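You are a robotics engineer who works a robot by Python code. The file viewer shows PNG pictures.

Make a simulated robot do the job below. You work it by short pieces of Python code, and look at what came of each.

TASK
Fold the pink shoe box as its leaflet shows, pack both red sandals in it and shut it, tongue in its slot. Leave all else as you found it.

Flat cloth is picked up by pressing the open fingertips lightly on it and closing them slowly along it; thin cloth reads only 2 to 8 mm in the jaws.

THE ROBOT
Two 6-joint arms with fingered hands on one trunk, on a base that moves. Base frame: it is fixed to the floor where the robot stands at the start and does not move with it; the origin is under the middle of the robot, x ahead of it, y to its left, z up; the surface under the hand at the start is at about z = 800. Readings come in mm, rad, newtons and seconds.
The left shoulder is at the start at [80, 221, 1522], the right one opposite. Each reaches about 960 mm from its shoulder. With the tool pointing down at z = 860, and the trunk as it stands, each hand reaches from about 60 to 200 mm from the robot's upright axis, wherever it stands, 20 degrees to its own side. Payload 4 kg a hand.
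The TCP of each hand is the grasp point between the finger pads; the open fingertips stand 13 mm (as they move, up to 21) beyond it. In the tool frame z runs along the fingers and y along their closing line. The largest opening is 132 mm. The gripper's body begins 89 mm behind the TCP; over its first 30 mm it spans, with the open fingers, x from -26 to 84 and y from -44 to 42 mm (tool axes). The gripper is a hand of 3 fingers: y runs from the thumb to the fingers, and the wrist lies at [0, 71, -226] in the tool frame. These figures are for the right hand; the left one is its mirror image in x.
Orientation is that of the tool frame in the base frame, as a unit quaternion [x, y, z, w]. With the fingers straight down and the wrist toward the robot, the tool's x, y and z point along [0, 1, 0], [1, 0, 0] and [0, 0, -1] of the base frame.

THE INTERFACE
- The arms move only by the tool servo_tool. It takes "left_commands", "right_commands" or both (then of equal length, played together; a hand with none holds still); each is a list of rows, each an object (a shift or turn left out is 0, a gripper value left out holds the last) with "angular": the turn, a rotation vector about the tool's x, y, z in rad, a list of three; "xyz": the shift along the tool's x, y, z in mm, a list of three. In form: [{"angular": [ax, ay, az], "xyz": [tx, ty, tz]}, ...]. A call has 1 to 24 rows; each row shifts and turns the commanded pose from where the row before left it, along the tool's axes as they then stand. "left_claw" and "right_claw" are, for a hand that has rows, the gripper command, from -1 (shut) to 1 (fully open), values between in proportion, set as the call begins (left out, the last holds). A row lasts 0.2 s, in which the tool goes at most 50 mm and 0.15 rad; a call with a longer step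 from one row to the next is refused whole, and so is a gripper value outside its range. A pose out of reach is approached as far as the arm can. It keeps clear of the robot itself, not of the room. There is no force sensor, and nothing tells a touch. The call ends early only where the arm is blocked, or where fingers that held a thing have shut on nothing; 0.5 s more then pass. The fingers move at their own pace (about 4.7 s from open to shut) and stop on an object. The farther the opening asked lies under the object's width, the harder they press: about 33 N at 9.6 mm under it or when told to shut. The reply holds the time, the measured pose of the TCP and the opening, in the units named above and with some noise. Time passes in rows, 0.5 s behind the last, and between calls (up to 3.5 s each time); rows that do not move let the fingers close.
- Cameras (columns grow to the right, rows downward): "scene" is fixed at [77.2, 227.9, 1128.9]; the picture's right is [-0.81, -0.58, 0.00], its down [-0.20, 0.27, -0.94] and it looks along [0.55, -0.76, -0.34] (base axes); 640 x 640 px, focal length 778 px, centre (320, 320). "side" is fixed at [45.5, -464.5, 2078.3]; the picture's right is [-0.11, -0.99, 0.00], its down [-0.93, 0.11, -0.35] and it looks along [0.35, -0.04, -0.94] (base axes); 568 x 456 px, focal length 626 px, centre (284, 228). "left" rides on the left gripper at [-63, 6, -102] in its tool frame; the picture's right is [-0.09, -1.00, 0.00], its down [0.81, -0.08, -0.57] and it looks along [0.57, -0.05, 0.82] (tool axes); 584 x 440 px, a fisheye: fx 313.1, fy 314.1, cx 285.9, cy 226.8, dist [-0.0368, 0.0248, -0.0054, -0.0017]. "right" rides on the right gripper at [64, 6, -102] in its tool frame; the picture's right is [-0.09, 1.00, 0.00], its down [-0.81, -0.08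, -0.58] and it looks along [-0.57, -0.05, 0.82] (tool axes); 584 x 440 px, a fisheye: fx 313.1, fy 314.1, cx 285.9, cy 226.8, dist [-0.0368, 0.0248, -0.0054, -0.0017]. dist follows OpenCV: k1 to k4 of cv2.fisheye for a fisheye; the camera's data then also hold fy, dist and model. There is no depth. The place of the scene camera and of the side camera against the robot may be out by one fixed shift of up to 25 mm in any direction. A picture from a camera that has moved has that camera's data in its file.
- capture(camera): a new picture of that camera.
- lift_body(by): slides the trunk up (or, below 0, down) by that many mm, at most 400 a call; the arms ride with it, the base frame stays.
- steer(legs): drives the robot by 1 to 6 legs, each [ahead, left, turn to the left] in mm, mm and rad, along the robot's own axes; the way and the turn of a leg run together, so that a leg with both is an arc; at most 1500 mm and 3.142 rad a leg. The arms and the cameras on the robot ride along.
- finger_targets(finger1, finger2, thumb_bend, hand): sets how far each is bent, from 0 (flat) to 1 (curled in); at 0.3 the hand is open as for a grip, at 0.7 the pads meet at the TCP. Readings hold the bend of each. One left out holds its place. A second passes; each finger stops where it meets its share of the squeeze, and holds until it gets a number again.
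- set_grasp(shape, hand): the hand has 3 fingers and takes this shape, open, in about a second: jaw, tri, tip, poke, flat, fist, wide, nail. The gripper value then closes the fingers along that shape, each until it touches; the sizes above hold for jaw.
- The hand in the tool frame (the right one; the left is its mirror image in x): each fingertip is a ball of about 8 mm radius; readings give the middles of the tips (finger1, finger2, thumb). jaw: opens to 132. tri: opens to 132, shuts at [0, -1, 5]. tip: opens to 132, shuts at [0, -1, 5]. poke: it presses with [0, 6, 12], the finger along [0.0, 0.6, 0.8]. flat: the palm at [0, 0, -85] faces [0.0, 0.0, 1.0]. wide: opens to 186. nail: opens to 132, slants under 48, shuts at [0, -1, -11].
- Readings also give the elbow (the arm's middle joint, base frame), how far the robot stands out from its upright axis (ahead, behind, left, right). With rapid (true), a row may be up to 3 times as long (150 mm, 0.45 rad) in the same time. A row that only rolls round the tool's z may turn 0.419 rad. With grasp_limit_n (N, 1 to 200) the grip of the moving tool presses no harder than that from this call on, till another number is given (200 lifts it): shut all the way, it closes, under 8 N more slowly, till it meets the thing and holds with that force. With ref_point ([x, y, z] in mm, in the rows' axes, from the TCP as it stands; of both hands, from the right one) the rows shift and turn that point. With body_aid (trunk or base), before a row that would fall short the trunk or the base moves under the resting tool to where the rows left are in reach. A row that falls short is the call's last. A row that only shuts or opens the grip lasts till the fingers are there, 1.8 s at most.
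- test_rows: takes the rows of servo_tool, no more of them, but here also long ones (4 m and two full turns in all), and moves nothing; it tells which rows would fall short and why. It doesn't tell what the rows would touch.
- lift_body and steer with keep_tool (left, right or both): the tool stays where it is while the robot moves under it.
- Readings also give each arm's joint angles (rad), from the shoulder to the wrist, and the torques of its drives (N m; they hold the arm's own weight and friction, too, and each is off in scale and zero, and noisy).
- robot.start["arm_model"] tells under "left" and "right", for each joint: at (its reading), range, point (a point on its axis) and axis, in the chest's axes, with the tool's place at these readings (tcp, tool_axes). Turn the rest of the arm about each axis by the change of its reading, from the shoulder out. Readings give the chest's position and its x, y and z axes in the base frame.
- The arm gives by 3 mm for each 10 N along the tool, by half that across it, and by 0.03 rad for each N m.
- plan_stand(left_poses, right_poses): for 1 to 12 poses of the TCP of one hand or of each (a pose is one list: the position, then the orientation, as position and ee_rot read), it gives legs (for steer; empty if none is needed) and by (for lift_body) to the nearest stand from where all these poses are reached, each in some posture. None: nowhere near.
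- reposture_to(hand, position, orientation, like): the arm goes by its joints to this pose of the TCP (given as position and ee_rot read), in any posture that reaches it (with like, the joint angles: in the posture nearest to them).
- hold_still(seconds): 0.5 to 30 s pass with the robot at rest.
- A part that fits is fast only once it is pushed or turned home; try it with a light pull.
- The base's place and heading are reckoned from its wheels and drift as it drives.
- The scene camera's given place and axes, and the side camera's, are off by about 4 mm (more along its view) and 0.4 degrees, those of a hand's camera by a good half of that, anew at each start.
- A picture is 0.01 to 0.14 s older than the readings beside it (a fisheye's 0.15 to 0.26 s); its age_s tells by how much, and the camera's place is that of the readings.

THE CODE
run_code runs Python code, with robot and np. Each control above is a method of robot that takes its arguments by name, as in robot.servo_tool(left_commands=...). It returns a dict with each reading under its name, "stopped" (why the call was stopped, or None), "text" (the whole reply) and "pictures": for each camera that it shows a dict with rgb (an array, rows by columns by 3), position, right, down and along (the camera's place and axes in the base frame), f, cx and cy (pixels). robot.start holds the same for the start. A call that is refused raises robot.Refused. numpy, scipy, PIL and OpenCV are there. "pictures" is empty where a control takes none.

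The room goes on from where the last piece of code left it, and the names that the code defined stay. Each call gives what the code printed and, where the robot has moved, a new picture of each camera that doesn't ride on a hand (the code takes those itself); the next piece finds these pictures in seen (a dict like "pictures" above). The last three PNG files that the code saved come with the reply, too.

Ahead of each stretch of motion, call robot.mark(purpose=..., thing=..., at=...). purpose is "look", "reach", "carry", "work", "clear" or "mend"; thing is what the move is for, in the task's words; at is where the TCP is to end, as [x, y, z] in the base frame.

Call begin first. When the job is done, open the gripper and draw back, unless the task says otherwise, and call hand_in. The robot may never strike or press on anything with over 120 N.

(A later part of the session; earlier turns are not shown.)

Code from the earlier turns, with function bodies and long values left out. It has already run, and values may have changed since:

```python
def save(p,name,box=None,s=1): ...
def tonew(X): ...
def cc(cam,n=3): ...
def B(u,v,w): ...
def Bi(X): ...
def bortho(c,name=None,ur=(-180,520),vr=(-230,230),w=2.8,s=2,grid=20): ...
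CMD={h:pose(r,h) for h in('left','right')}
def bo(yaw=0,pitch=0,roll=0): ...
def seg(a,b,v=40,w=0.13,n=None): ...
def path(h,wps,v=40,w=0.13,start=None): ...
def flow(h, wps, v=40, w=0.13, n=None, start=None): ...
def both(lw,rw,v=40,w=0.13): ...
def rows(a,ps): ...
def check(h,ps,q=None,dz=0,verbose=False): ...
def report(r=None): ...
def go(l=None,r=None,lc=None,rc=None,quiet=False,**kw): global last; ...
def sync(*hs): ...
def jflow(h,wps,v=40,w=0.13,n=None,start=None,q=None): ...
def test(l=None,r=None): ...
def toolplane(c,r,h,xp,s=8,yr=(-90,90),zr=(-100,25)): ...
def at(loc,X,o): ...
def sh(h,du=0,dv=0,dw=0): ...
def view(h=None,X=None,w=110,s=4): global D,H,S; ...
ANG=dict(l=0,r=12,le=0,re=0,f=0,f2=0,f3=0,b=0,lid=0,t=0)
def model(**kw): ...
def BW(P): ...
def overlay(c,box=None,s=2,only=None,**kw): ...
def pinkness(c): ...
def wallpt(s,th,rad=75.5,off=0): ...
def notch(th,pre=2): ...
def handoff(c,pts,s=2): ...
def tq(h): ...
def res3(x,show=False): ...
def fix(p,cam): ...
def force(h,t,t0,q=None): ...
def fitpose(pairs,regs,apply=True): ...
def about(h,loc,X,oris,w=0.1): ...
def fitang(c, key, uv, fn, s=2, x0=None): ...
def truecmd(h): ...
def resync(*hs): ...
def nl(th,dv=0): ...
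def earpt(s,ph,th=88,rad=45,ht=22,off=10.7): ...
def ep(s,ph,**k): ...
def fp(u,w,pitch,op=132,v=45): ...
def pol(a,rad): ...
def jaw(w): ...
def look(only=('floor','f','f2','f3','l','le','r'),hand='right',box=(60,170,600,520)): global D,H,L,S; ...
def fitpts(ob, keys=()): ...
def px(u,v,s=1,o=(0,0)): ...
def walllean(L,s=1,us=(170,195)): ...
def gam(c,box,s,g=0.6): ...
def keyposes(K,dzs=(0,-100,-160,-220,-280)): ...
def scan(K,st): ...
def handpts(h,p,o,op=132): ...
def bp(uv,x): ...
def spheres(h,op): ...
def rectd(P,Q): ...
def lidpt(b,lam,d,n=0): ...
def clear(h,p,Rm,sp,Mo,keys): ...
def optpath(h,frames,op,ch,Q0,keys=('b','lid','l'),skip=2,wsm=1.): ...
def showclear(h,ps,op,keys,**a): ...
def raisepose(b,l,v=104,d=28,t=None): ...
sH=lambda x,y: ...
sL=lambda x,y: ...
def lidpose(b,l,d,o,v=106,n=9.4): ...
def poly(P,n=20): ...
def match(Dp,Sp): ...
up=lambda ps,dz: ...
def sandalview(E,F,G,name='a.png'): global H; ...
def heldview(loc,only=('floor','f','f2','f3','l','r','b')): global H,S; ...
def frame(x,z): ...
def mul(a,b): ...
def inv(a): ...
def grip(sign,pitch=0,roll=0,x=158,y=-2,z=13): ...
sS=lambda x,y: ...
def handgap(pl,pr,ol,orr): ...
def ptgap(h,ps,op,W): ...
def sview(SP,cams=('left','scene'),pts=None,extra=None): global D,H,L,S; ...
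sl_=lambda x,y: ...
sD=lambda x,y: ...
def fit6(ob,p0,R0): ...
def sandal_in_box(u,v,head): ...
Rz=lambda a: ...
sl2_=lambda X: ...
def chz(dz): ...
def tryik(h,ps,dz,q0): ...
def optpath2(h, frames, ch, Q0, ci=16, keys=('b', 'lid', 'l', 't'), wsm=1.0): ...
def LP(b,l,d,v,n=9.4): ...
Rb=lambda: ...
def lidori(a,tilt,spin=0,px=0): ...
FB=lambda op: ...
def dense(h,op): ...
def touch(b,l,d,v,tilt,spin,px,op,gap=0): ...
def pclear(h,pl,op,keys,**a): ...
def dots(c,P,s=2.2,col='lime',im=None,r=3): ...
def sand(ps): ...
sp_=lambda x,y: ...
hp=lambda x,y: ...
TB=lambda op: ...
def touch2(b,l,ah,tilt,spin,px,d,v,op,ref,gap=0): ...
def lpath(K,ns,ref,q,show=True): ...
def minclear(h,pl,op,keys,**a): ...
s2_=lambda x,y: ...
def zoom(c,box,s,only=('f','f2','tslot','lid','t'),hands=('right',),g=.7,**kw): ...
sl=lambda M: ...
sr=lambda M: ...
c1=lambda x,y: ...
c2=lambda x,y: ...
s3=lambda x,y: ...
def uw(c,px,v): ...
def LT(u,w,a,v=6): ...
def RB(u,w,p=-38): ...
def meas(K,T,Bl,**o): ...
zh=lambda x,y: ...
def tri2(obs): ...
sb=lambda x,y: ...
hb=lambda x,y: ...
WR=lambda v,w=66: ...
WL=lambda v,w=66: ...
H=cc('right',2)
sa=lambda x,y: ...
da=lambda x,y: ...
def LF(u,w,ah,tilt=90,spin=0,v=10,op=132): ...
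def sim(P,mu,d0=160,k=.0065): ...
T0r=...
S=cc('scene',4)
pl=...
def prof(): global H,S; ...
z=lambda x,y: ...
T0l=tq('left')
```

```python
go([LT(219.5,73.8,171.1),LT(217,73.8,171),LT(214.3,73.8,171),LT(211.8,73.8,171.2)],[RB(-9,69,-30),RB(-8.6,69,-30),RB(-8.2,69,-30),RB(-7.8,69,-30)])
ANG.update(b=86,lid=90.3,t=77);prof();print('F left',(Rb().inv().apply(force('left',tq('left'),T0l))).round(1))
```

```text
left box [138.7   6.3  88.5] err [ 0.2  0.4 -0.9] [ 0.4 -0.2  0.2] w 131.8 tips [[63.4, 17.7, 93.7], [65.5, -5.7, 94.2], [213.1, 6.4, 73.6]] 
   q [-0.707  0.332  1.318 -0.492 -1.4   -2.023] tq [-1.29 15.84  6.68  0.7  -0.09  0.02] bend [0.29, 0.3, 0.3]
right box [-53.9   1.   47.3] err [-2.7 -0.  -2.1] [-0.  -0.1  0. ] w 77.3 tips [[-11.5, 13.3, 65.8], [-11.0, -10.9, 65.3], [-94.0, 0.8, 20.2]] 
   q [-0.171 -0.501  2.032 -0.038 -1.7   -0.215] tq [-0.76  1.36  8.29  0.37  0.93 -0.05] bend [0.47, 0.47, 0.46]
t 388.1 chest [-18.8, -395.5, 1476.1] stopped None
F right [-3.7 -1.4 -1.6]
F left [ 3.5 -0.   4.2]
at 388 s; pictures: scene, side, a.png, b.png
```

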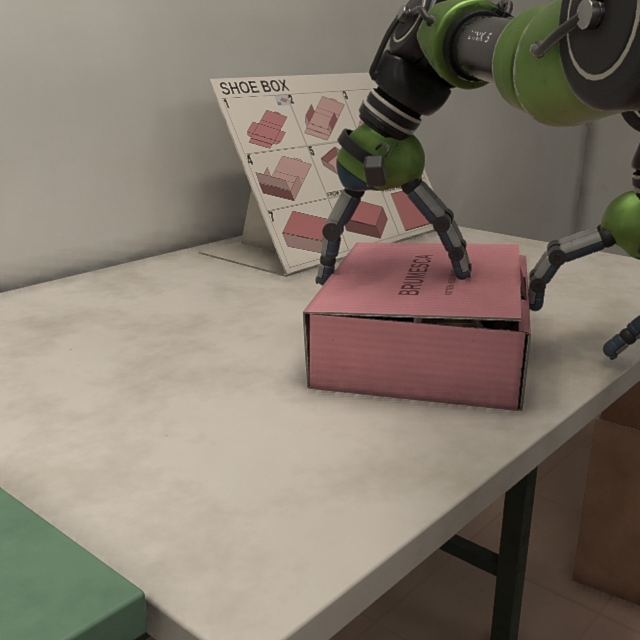

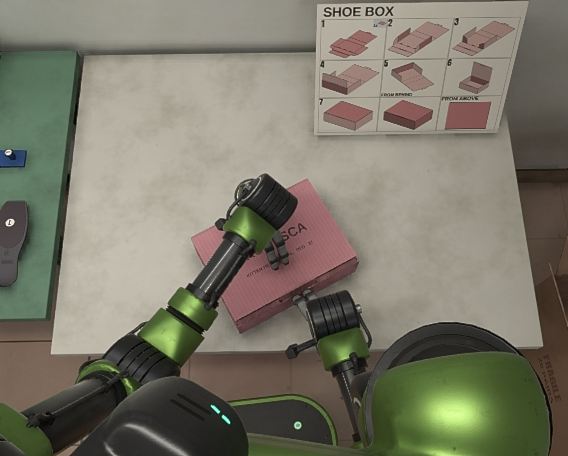

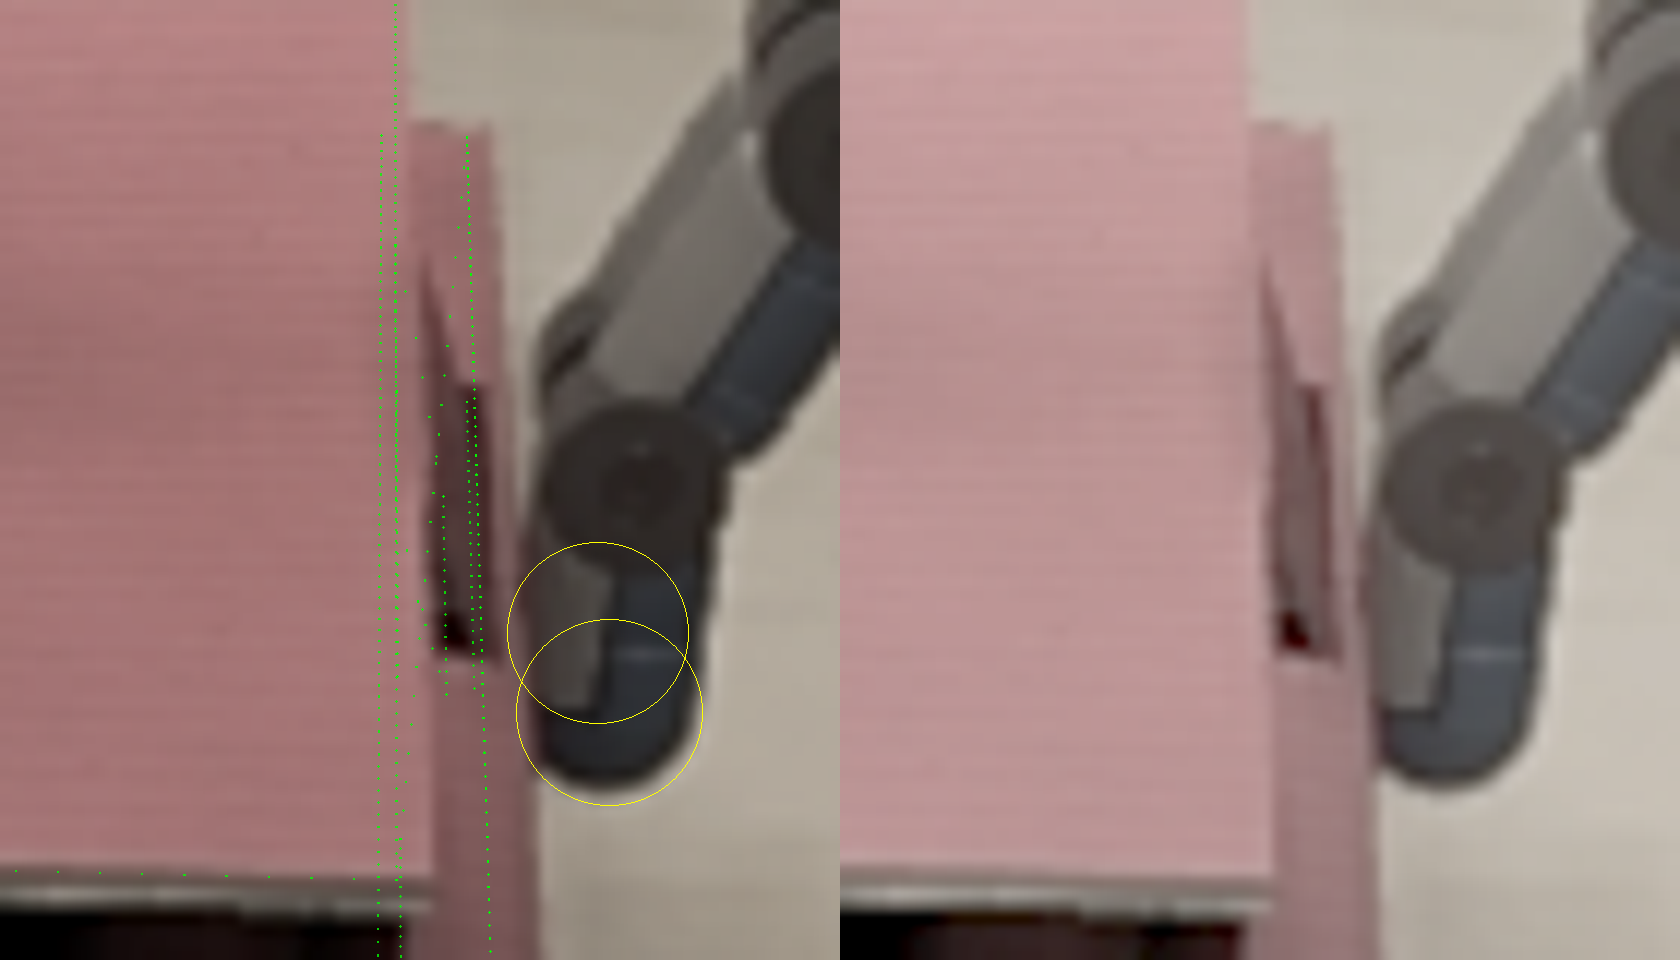

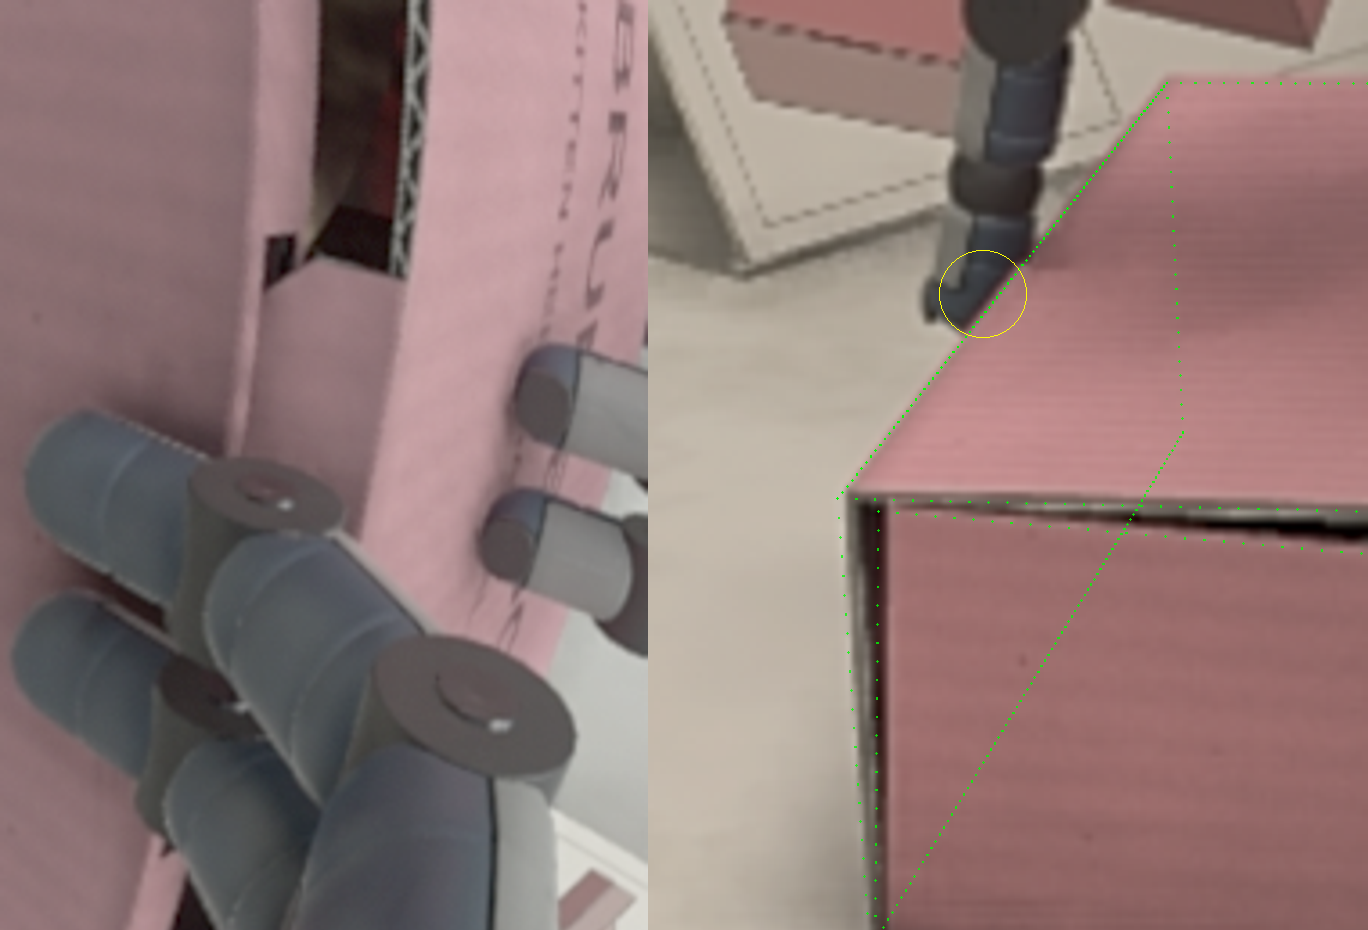

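```python
pl=[LT(210,73.8,172),LT(209.2,73.8,173.3),LT(209.3,73.8,174.7),LT(209.6,73.6,176)]
robot.mark(purpose='mend',thing='lid of the pink shoe box, press home',at=pl[-1][0].tolist())
go(pl)
ANG.update(b=89,lid=90.7,t=85);prof();print('F left',(Rb().inv().apply(force('left',tq('left'),T0l))).round(1));Sclosed=S;Hclosed=H
```

```text
left box [136.6   5.2  83.6] err [ 1.7 -0.2  0.6] [-0.1  0.5  0.2] w 131.8 tips [[61.7, 17.1, 84.4], [61.2, -6.5, 85.0], [210.4, 5.6, 73.4]] 
   q [-0.742  0.307  1.33  -0.565 -1.377 -1.976] tq [-2.1  11.3   3.66  1.26 -0.27  0.1 ] bend [0.29, 0.29, 0.3]
right box [-54.    1.4  47.5] err [-3.   0.3 -1.9] [ 0.  -0.1 -0.1] w 80.1 tips [[-10.4, 14.2, 67.2], [-9.9, -10.5, 66.3], [-94.1, 1.2, 20.4]] 
   q [-0.171 -0.501  2.032 -0.038 -1.7   -0.215] tq [-0.37  0.58  8.4   0.44  1.19 -0.04] bend [0.46, 0.46, 0.46]
t 389.9 chest [-18.1, -393.7, 1476.4] stopped None
F right [-3.8 -1.3 -1.5]
F left [ 4.6  0.3 12.4]
at 390 s; pictures: scene, side, a.png, b.png
```

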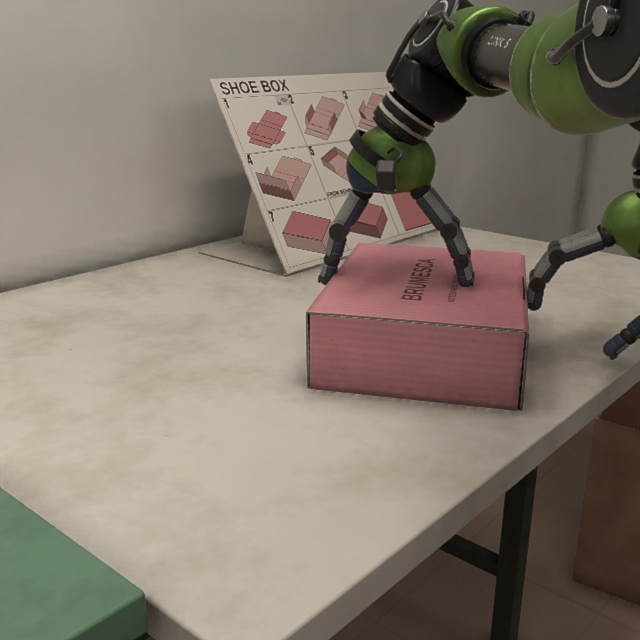

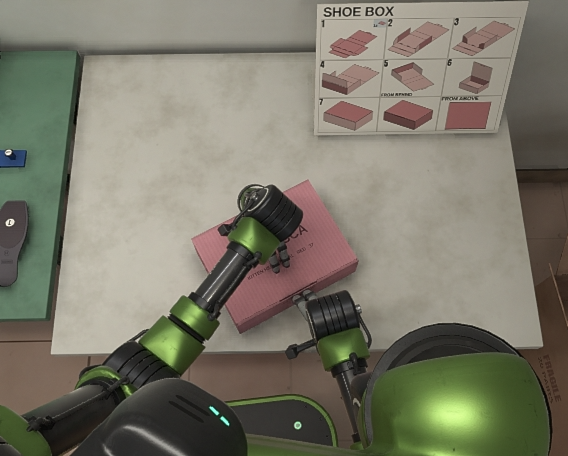

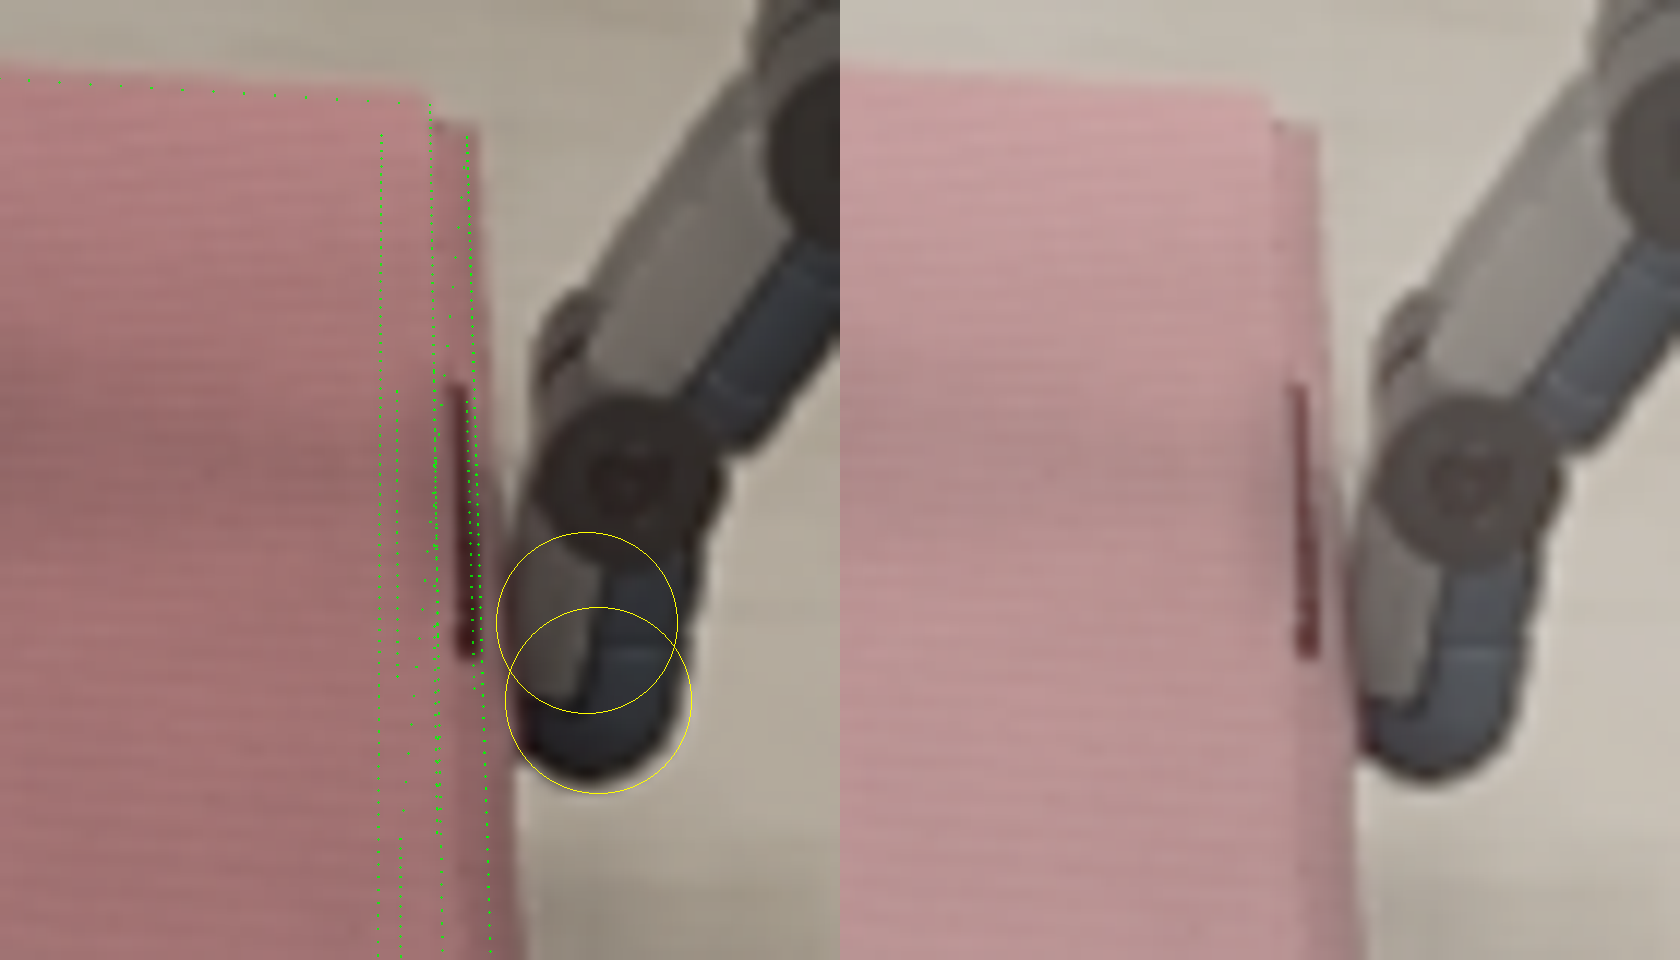

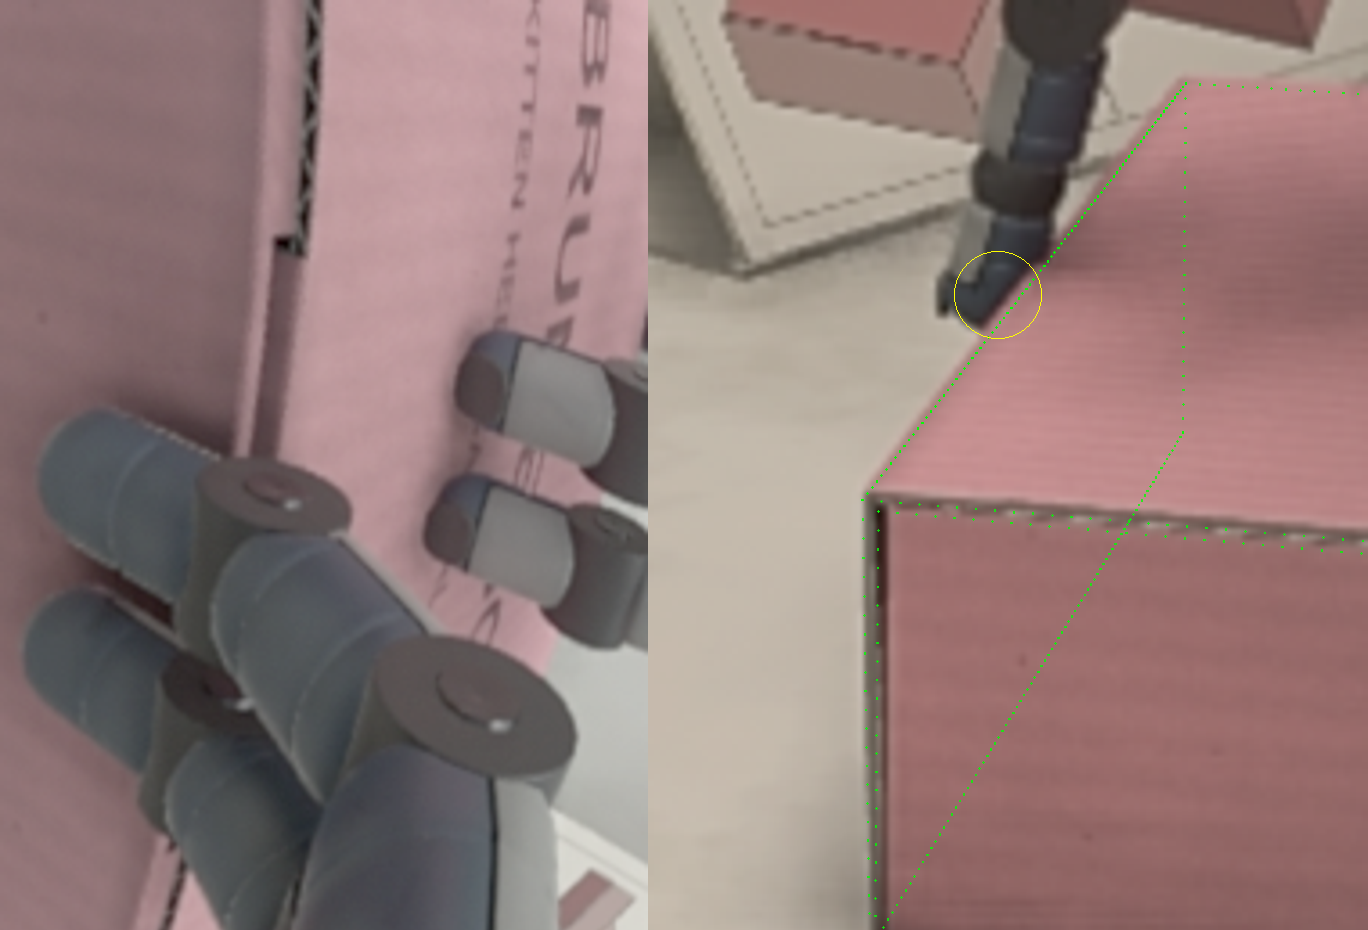

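```python
prof(); report()
print('CMD L',Bi(CMD['left'][0]).round(1),'CMD R',Bi(CMD['right'][0]).round(1))
lp=path('left',[LT(213,73.6,176)],v=1.2); rp=path('right',[RB(-11.5,69,-30)],v=1.3)
print(len(lp),len(rp))
test(lp,rp)
rp2=path('right',[RB(-35,69,-30)],v=6)
test(r=rp2)
```

```text
F right [-3.8 -1.3 -1.5]
left box [136.6   5.2  83.6] err [ 1.7 -0.2  0.6] [-0.1  0.5  0.2] w 131.8 tips [[61.7, 17.1, 84.4], [61.2, -6.5, 85.0], [210.4, 5.6, 73.4]] 
   q [-0.742  0.307  1.33  -0.565 -1.377 -1.976] tq [-2.1  11.3   3.66  1.26 -0.27  0.1 ] bend [0.29, 0.29, 0.3]
right box [-54.    1.4  47.5] err [-3.   0.3 -1.9] [ 0.  -0.1 -0.1] w 80.1 tips [[-10.4, 14.2, 67.2], [-9.9, -10.5, 66.3], [-94.1, 1.2, 20.4]] 
   q [-0.171 -0.501  2.032 -0.038 -1.7   -0.215] tq [-0.37  0.58  8.4   0.44  1.19 -0.04] bend [0.46, 0.46, 0.46]
t 389.9 chest [-18.1, -393.7, 1476.4] stopped None
CMD L [135.1   6.   83. ] CMD R [-51.3   0.   49.4]
3 3
every row is in reach
every row is in reach
at 390 s; pictures: scene, side, a.png, b.png
```

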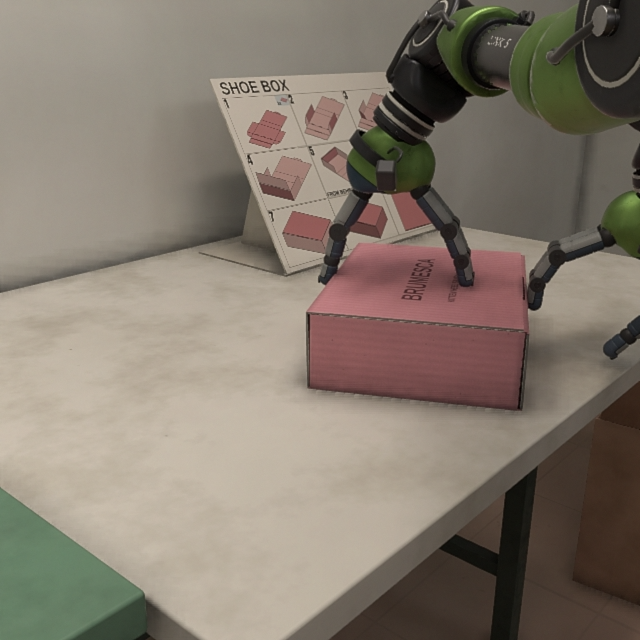

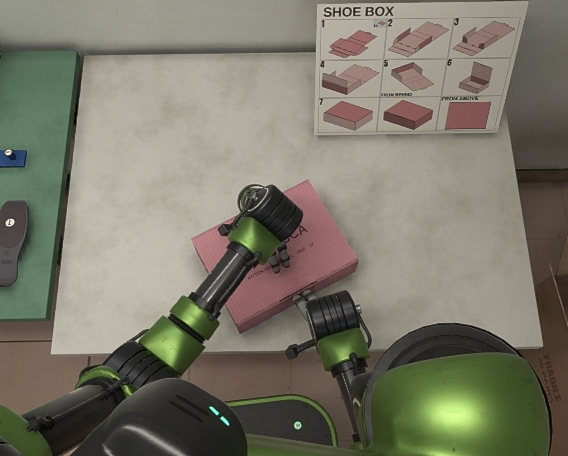

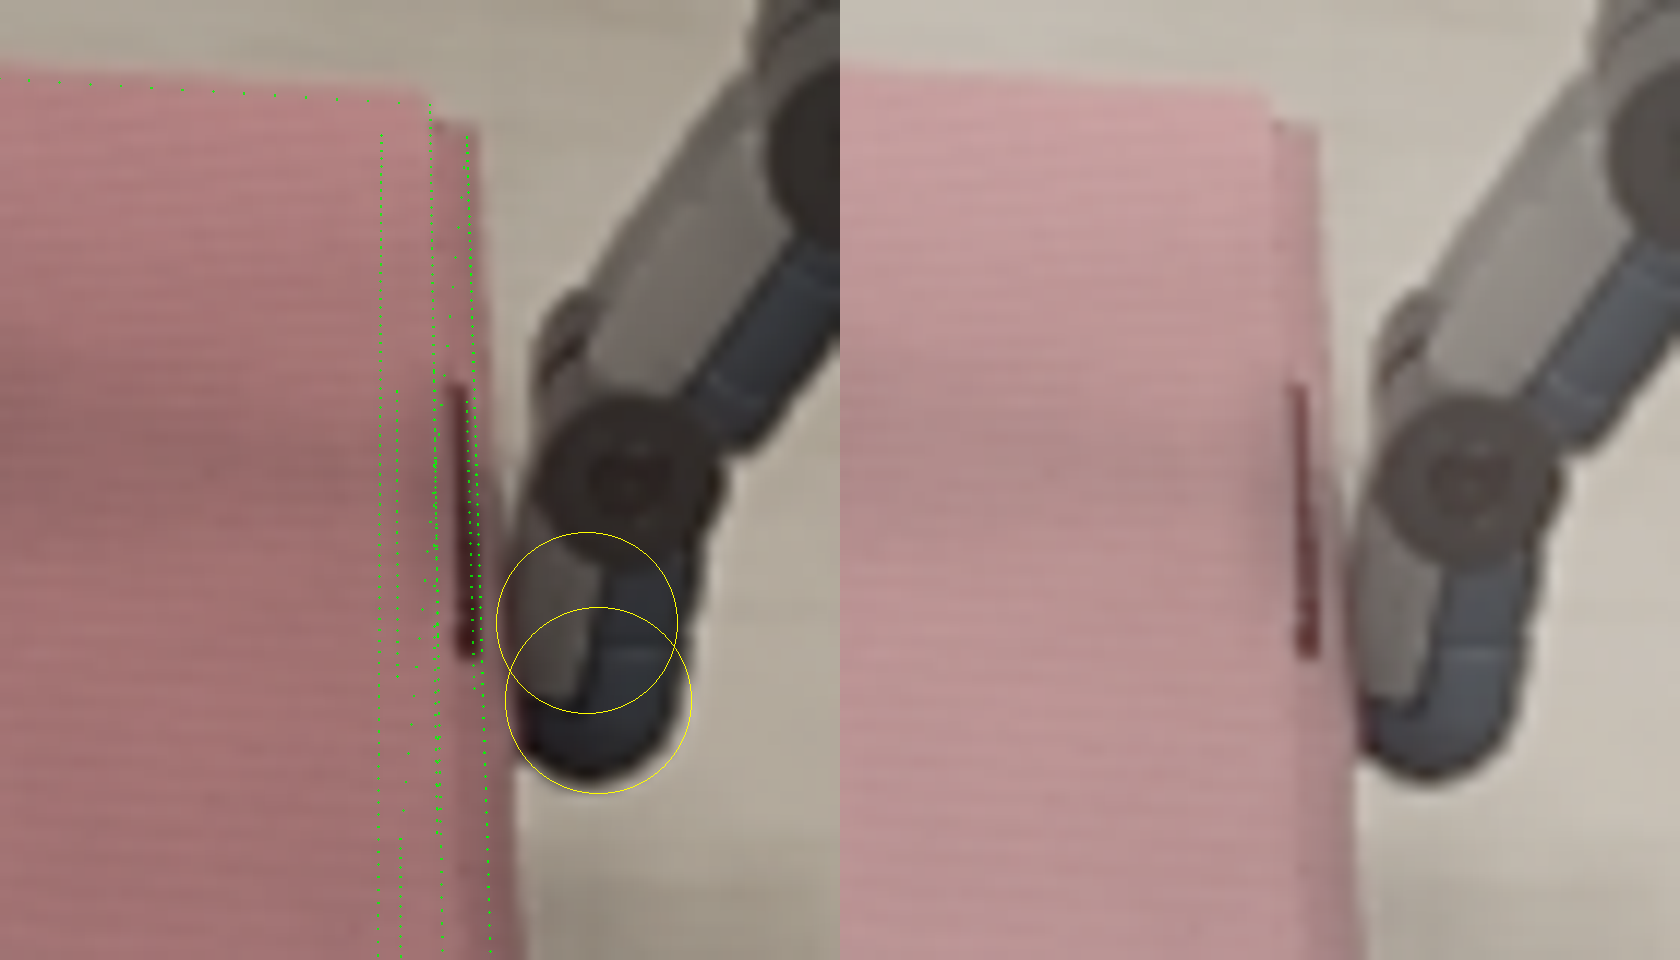

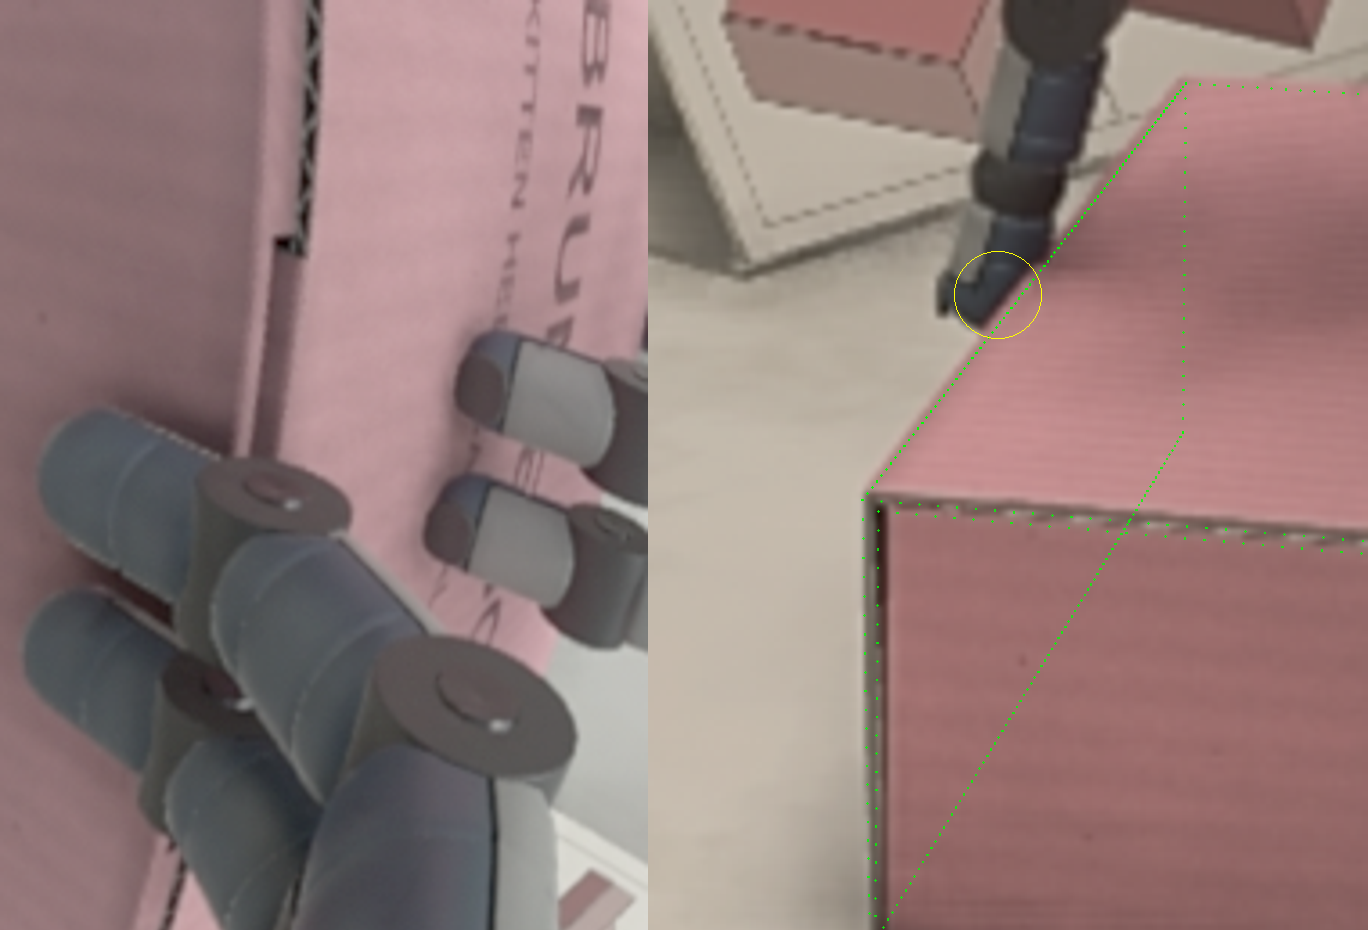

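```python
robot.mark(purpose='clear',thing='pink shoe box',at=[float(x) for x in RB(-32,69.5,-30)[0]])
lp=path('left',[LT(212.0,73.6,175.6)],v=.85)
rp=path('right',[RB(-11.5,68.5,-30)],v=1.3); rp+=path('right',[RB(-16,68.5,-30)],v=5,start=rp[-1]); rp+=path('right',[RB(-32,69.5,-30)],v=9,start=rp[-1])
go(lp,rp)
prof()
```

```text
left box [136.7   4.9  83.7] err [-0.4 -1.3  0.2] [ 0.1  0.8 -0.1] w 130.9 tips [[62.1, 17.1, 85.4], [62.2, -7.0, 85.9], [210.4, 5.1, 72.7]] 
   q [-0.738  0.314  1.321 -0.557 -1.381 -1.983] tq [-0.84 14.24  5.62 -0.49  0.76  0.2 ] bend [0.29, 0.3, 0.3]
right box [-75.7   0.1  47.6] err [-0.2  0.1 -2.3] [-0.  -0.1  0. ] w 78.4 tips [[-32.6, 12.3, 66.0], [-32.9, -11.7, 66.0], [-115.8, -0.1, 20.5]] 
   q [-0.138 -0.56   2.066 -0.045 -1.674 -0.251] tq [ 0.1  -2.7   6.69  0.02  0.13  0.15] bend [0.47, 0.46, 0.46]
t 391.7 chest [-18.4, -393.5, 1476.4] stopped None
F right [ 1.1 -0.3 -0.4]
at 392 s; pictures: scene, side, a.png, b.png
```

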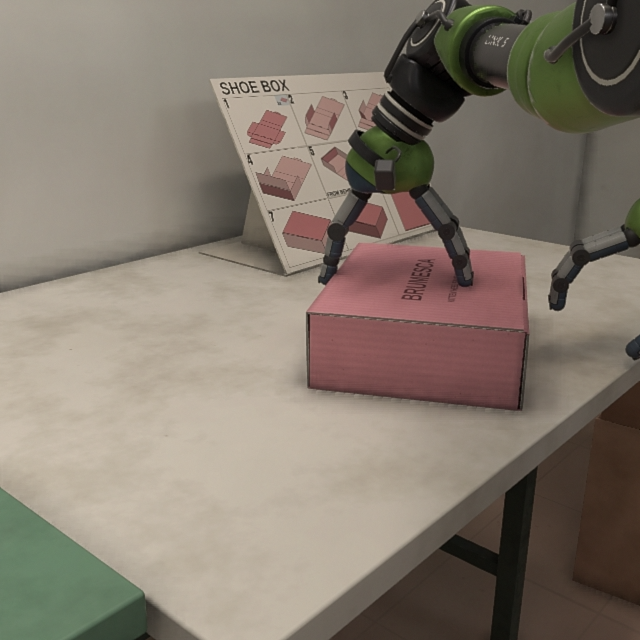

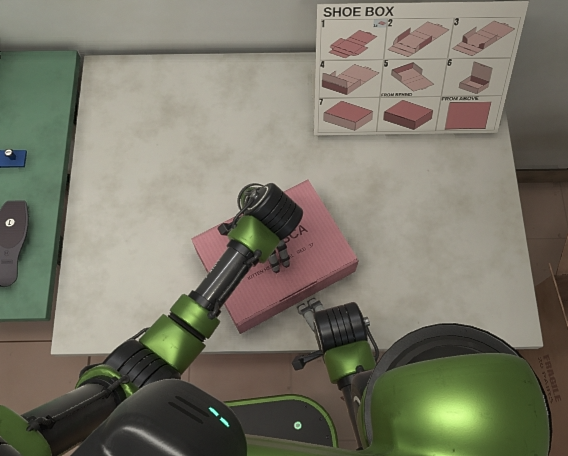

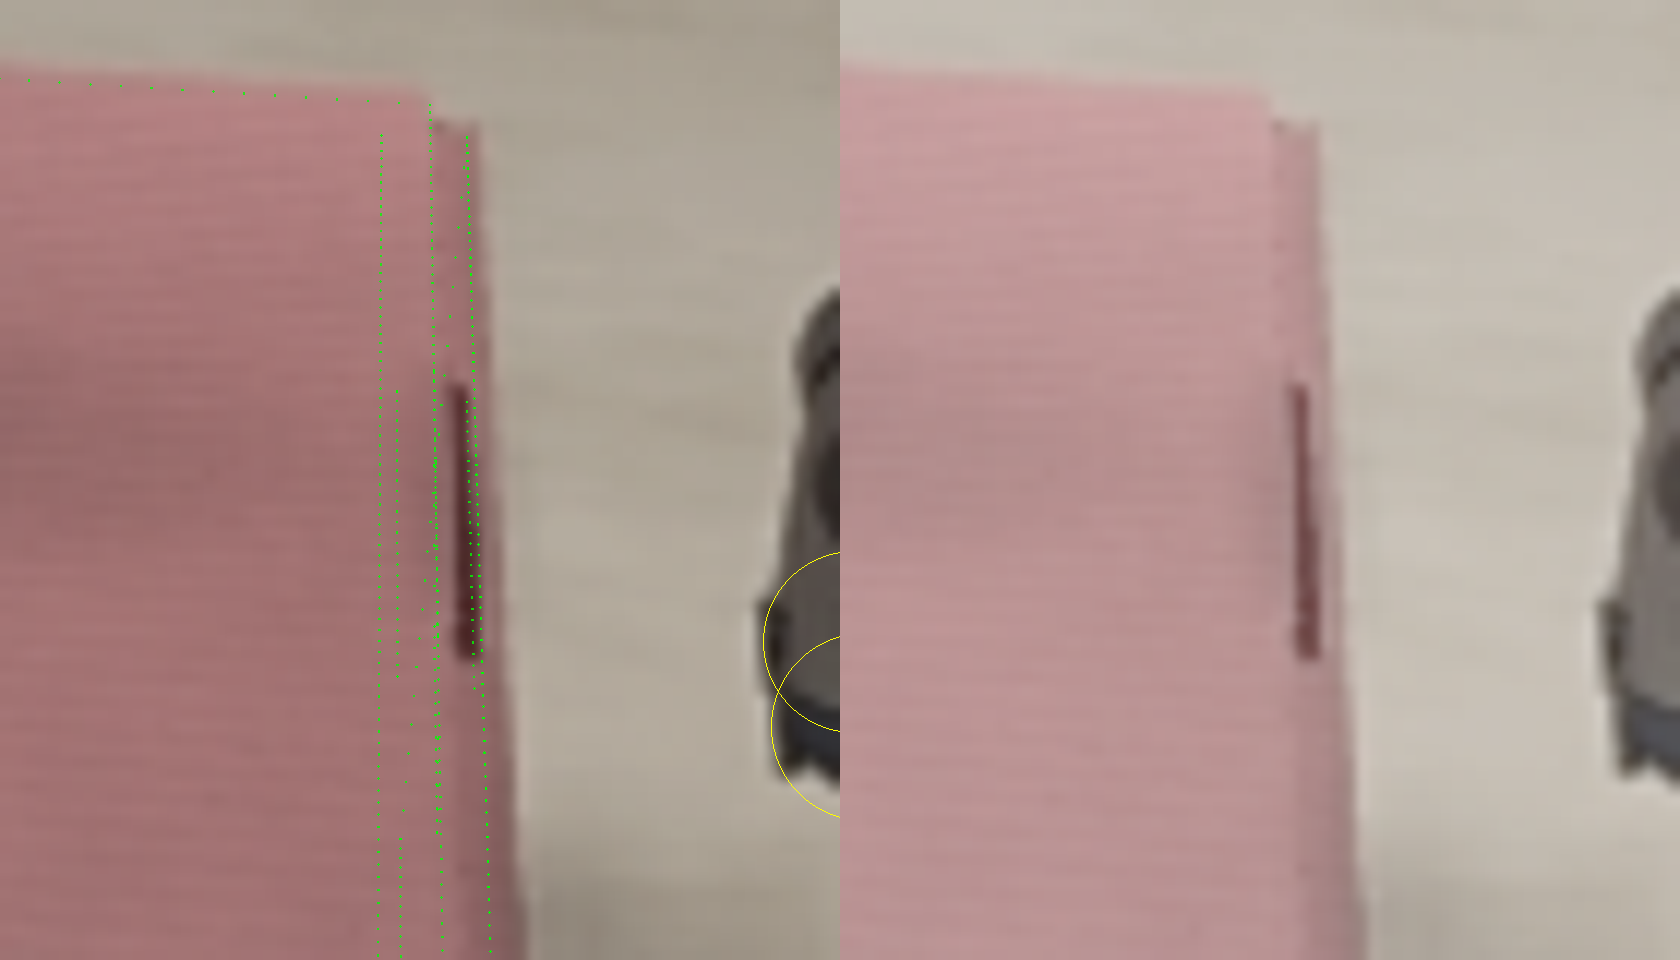

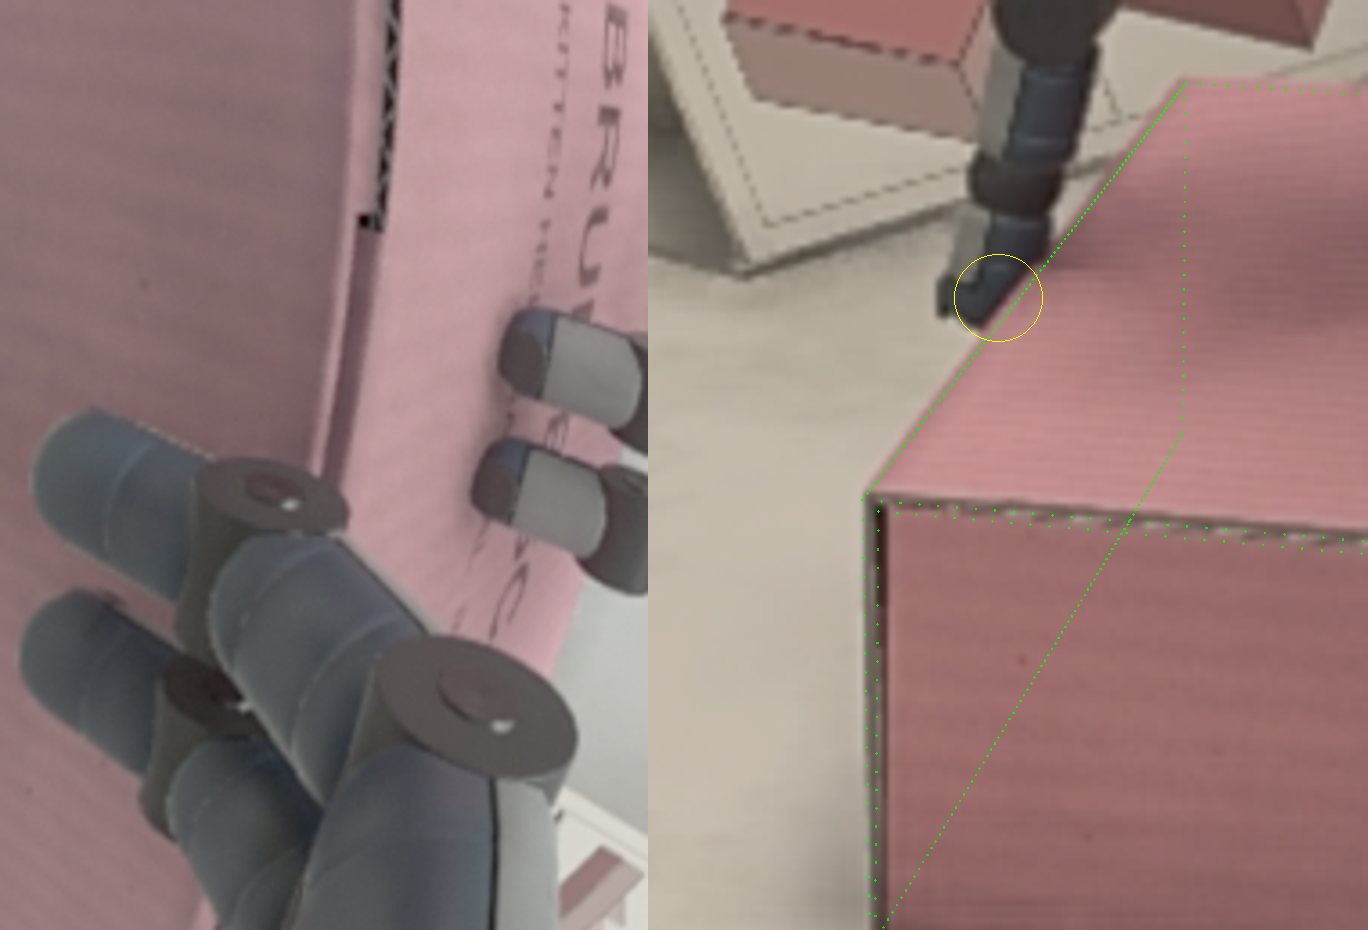

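```python
robot.mark(purpose='clear',thing='pink shoe box',at=[float(x) for x in LT(219,77,173.5)[0]])
lp=path('left',[LT(214.0,74.2,175.2)],v=.8); lp+=path('left',[LT(219,77,173.5)],v=2,start=lp[-1])
print(len(lp))
go(lp)
prof(); Srel=S; Hrel=H
```

```text
7
left box [145.2   5.6  86.8] err [ 0.4 -0.2 -2.9] [ 0.6  0.1 -0.1] w 131.7 tips [[73.5, 18.0, 89.1], [73.8, -6.1, 88.7], [218.7, 5.9, 74.2]] 
   q [-0.716  0.328  1.316 -0.532 -1.386 -2.012] tq [ 0.33 20.14  8.32 -0.79  0.52  0.04] bend [0.31, 0.31, 0.29]
right box [-75.3  -0.3  47.5] err [ 0.3 -0.2 -2.4] [-0.  -0.1  0. ] w 78.4 tips [[-32.3, 11.8, 65.9], [-32.5, -12.2, 65.9], [-115.4, -0.5, 20.4]] 
   q [-0.138 -0.56   2.066 -0.045 -1.674 -0.251] tq [ 0.36 -2.41  6.49  0.04  0.18  0.12] bend [0.47, 0.46, 0.46]
t 393.8 chest [-17.6, -394.1, 1476.3] stopped None
F right [ 0.5 -0.1  0.5]
at 394 s; pictures: scene, side, a.png, b.png
```

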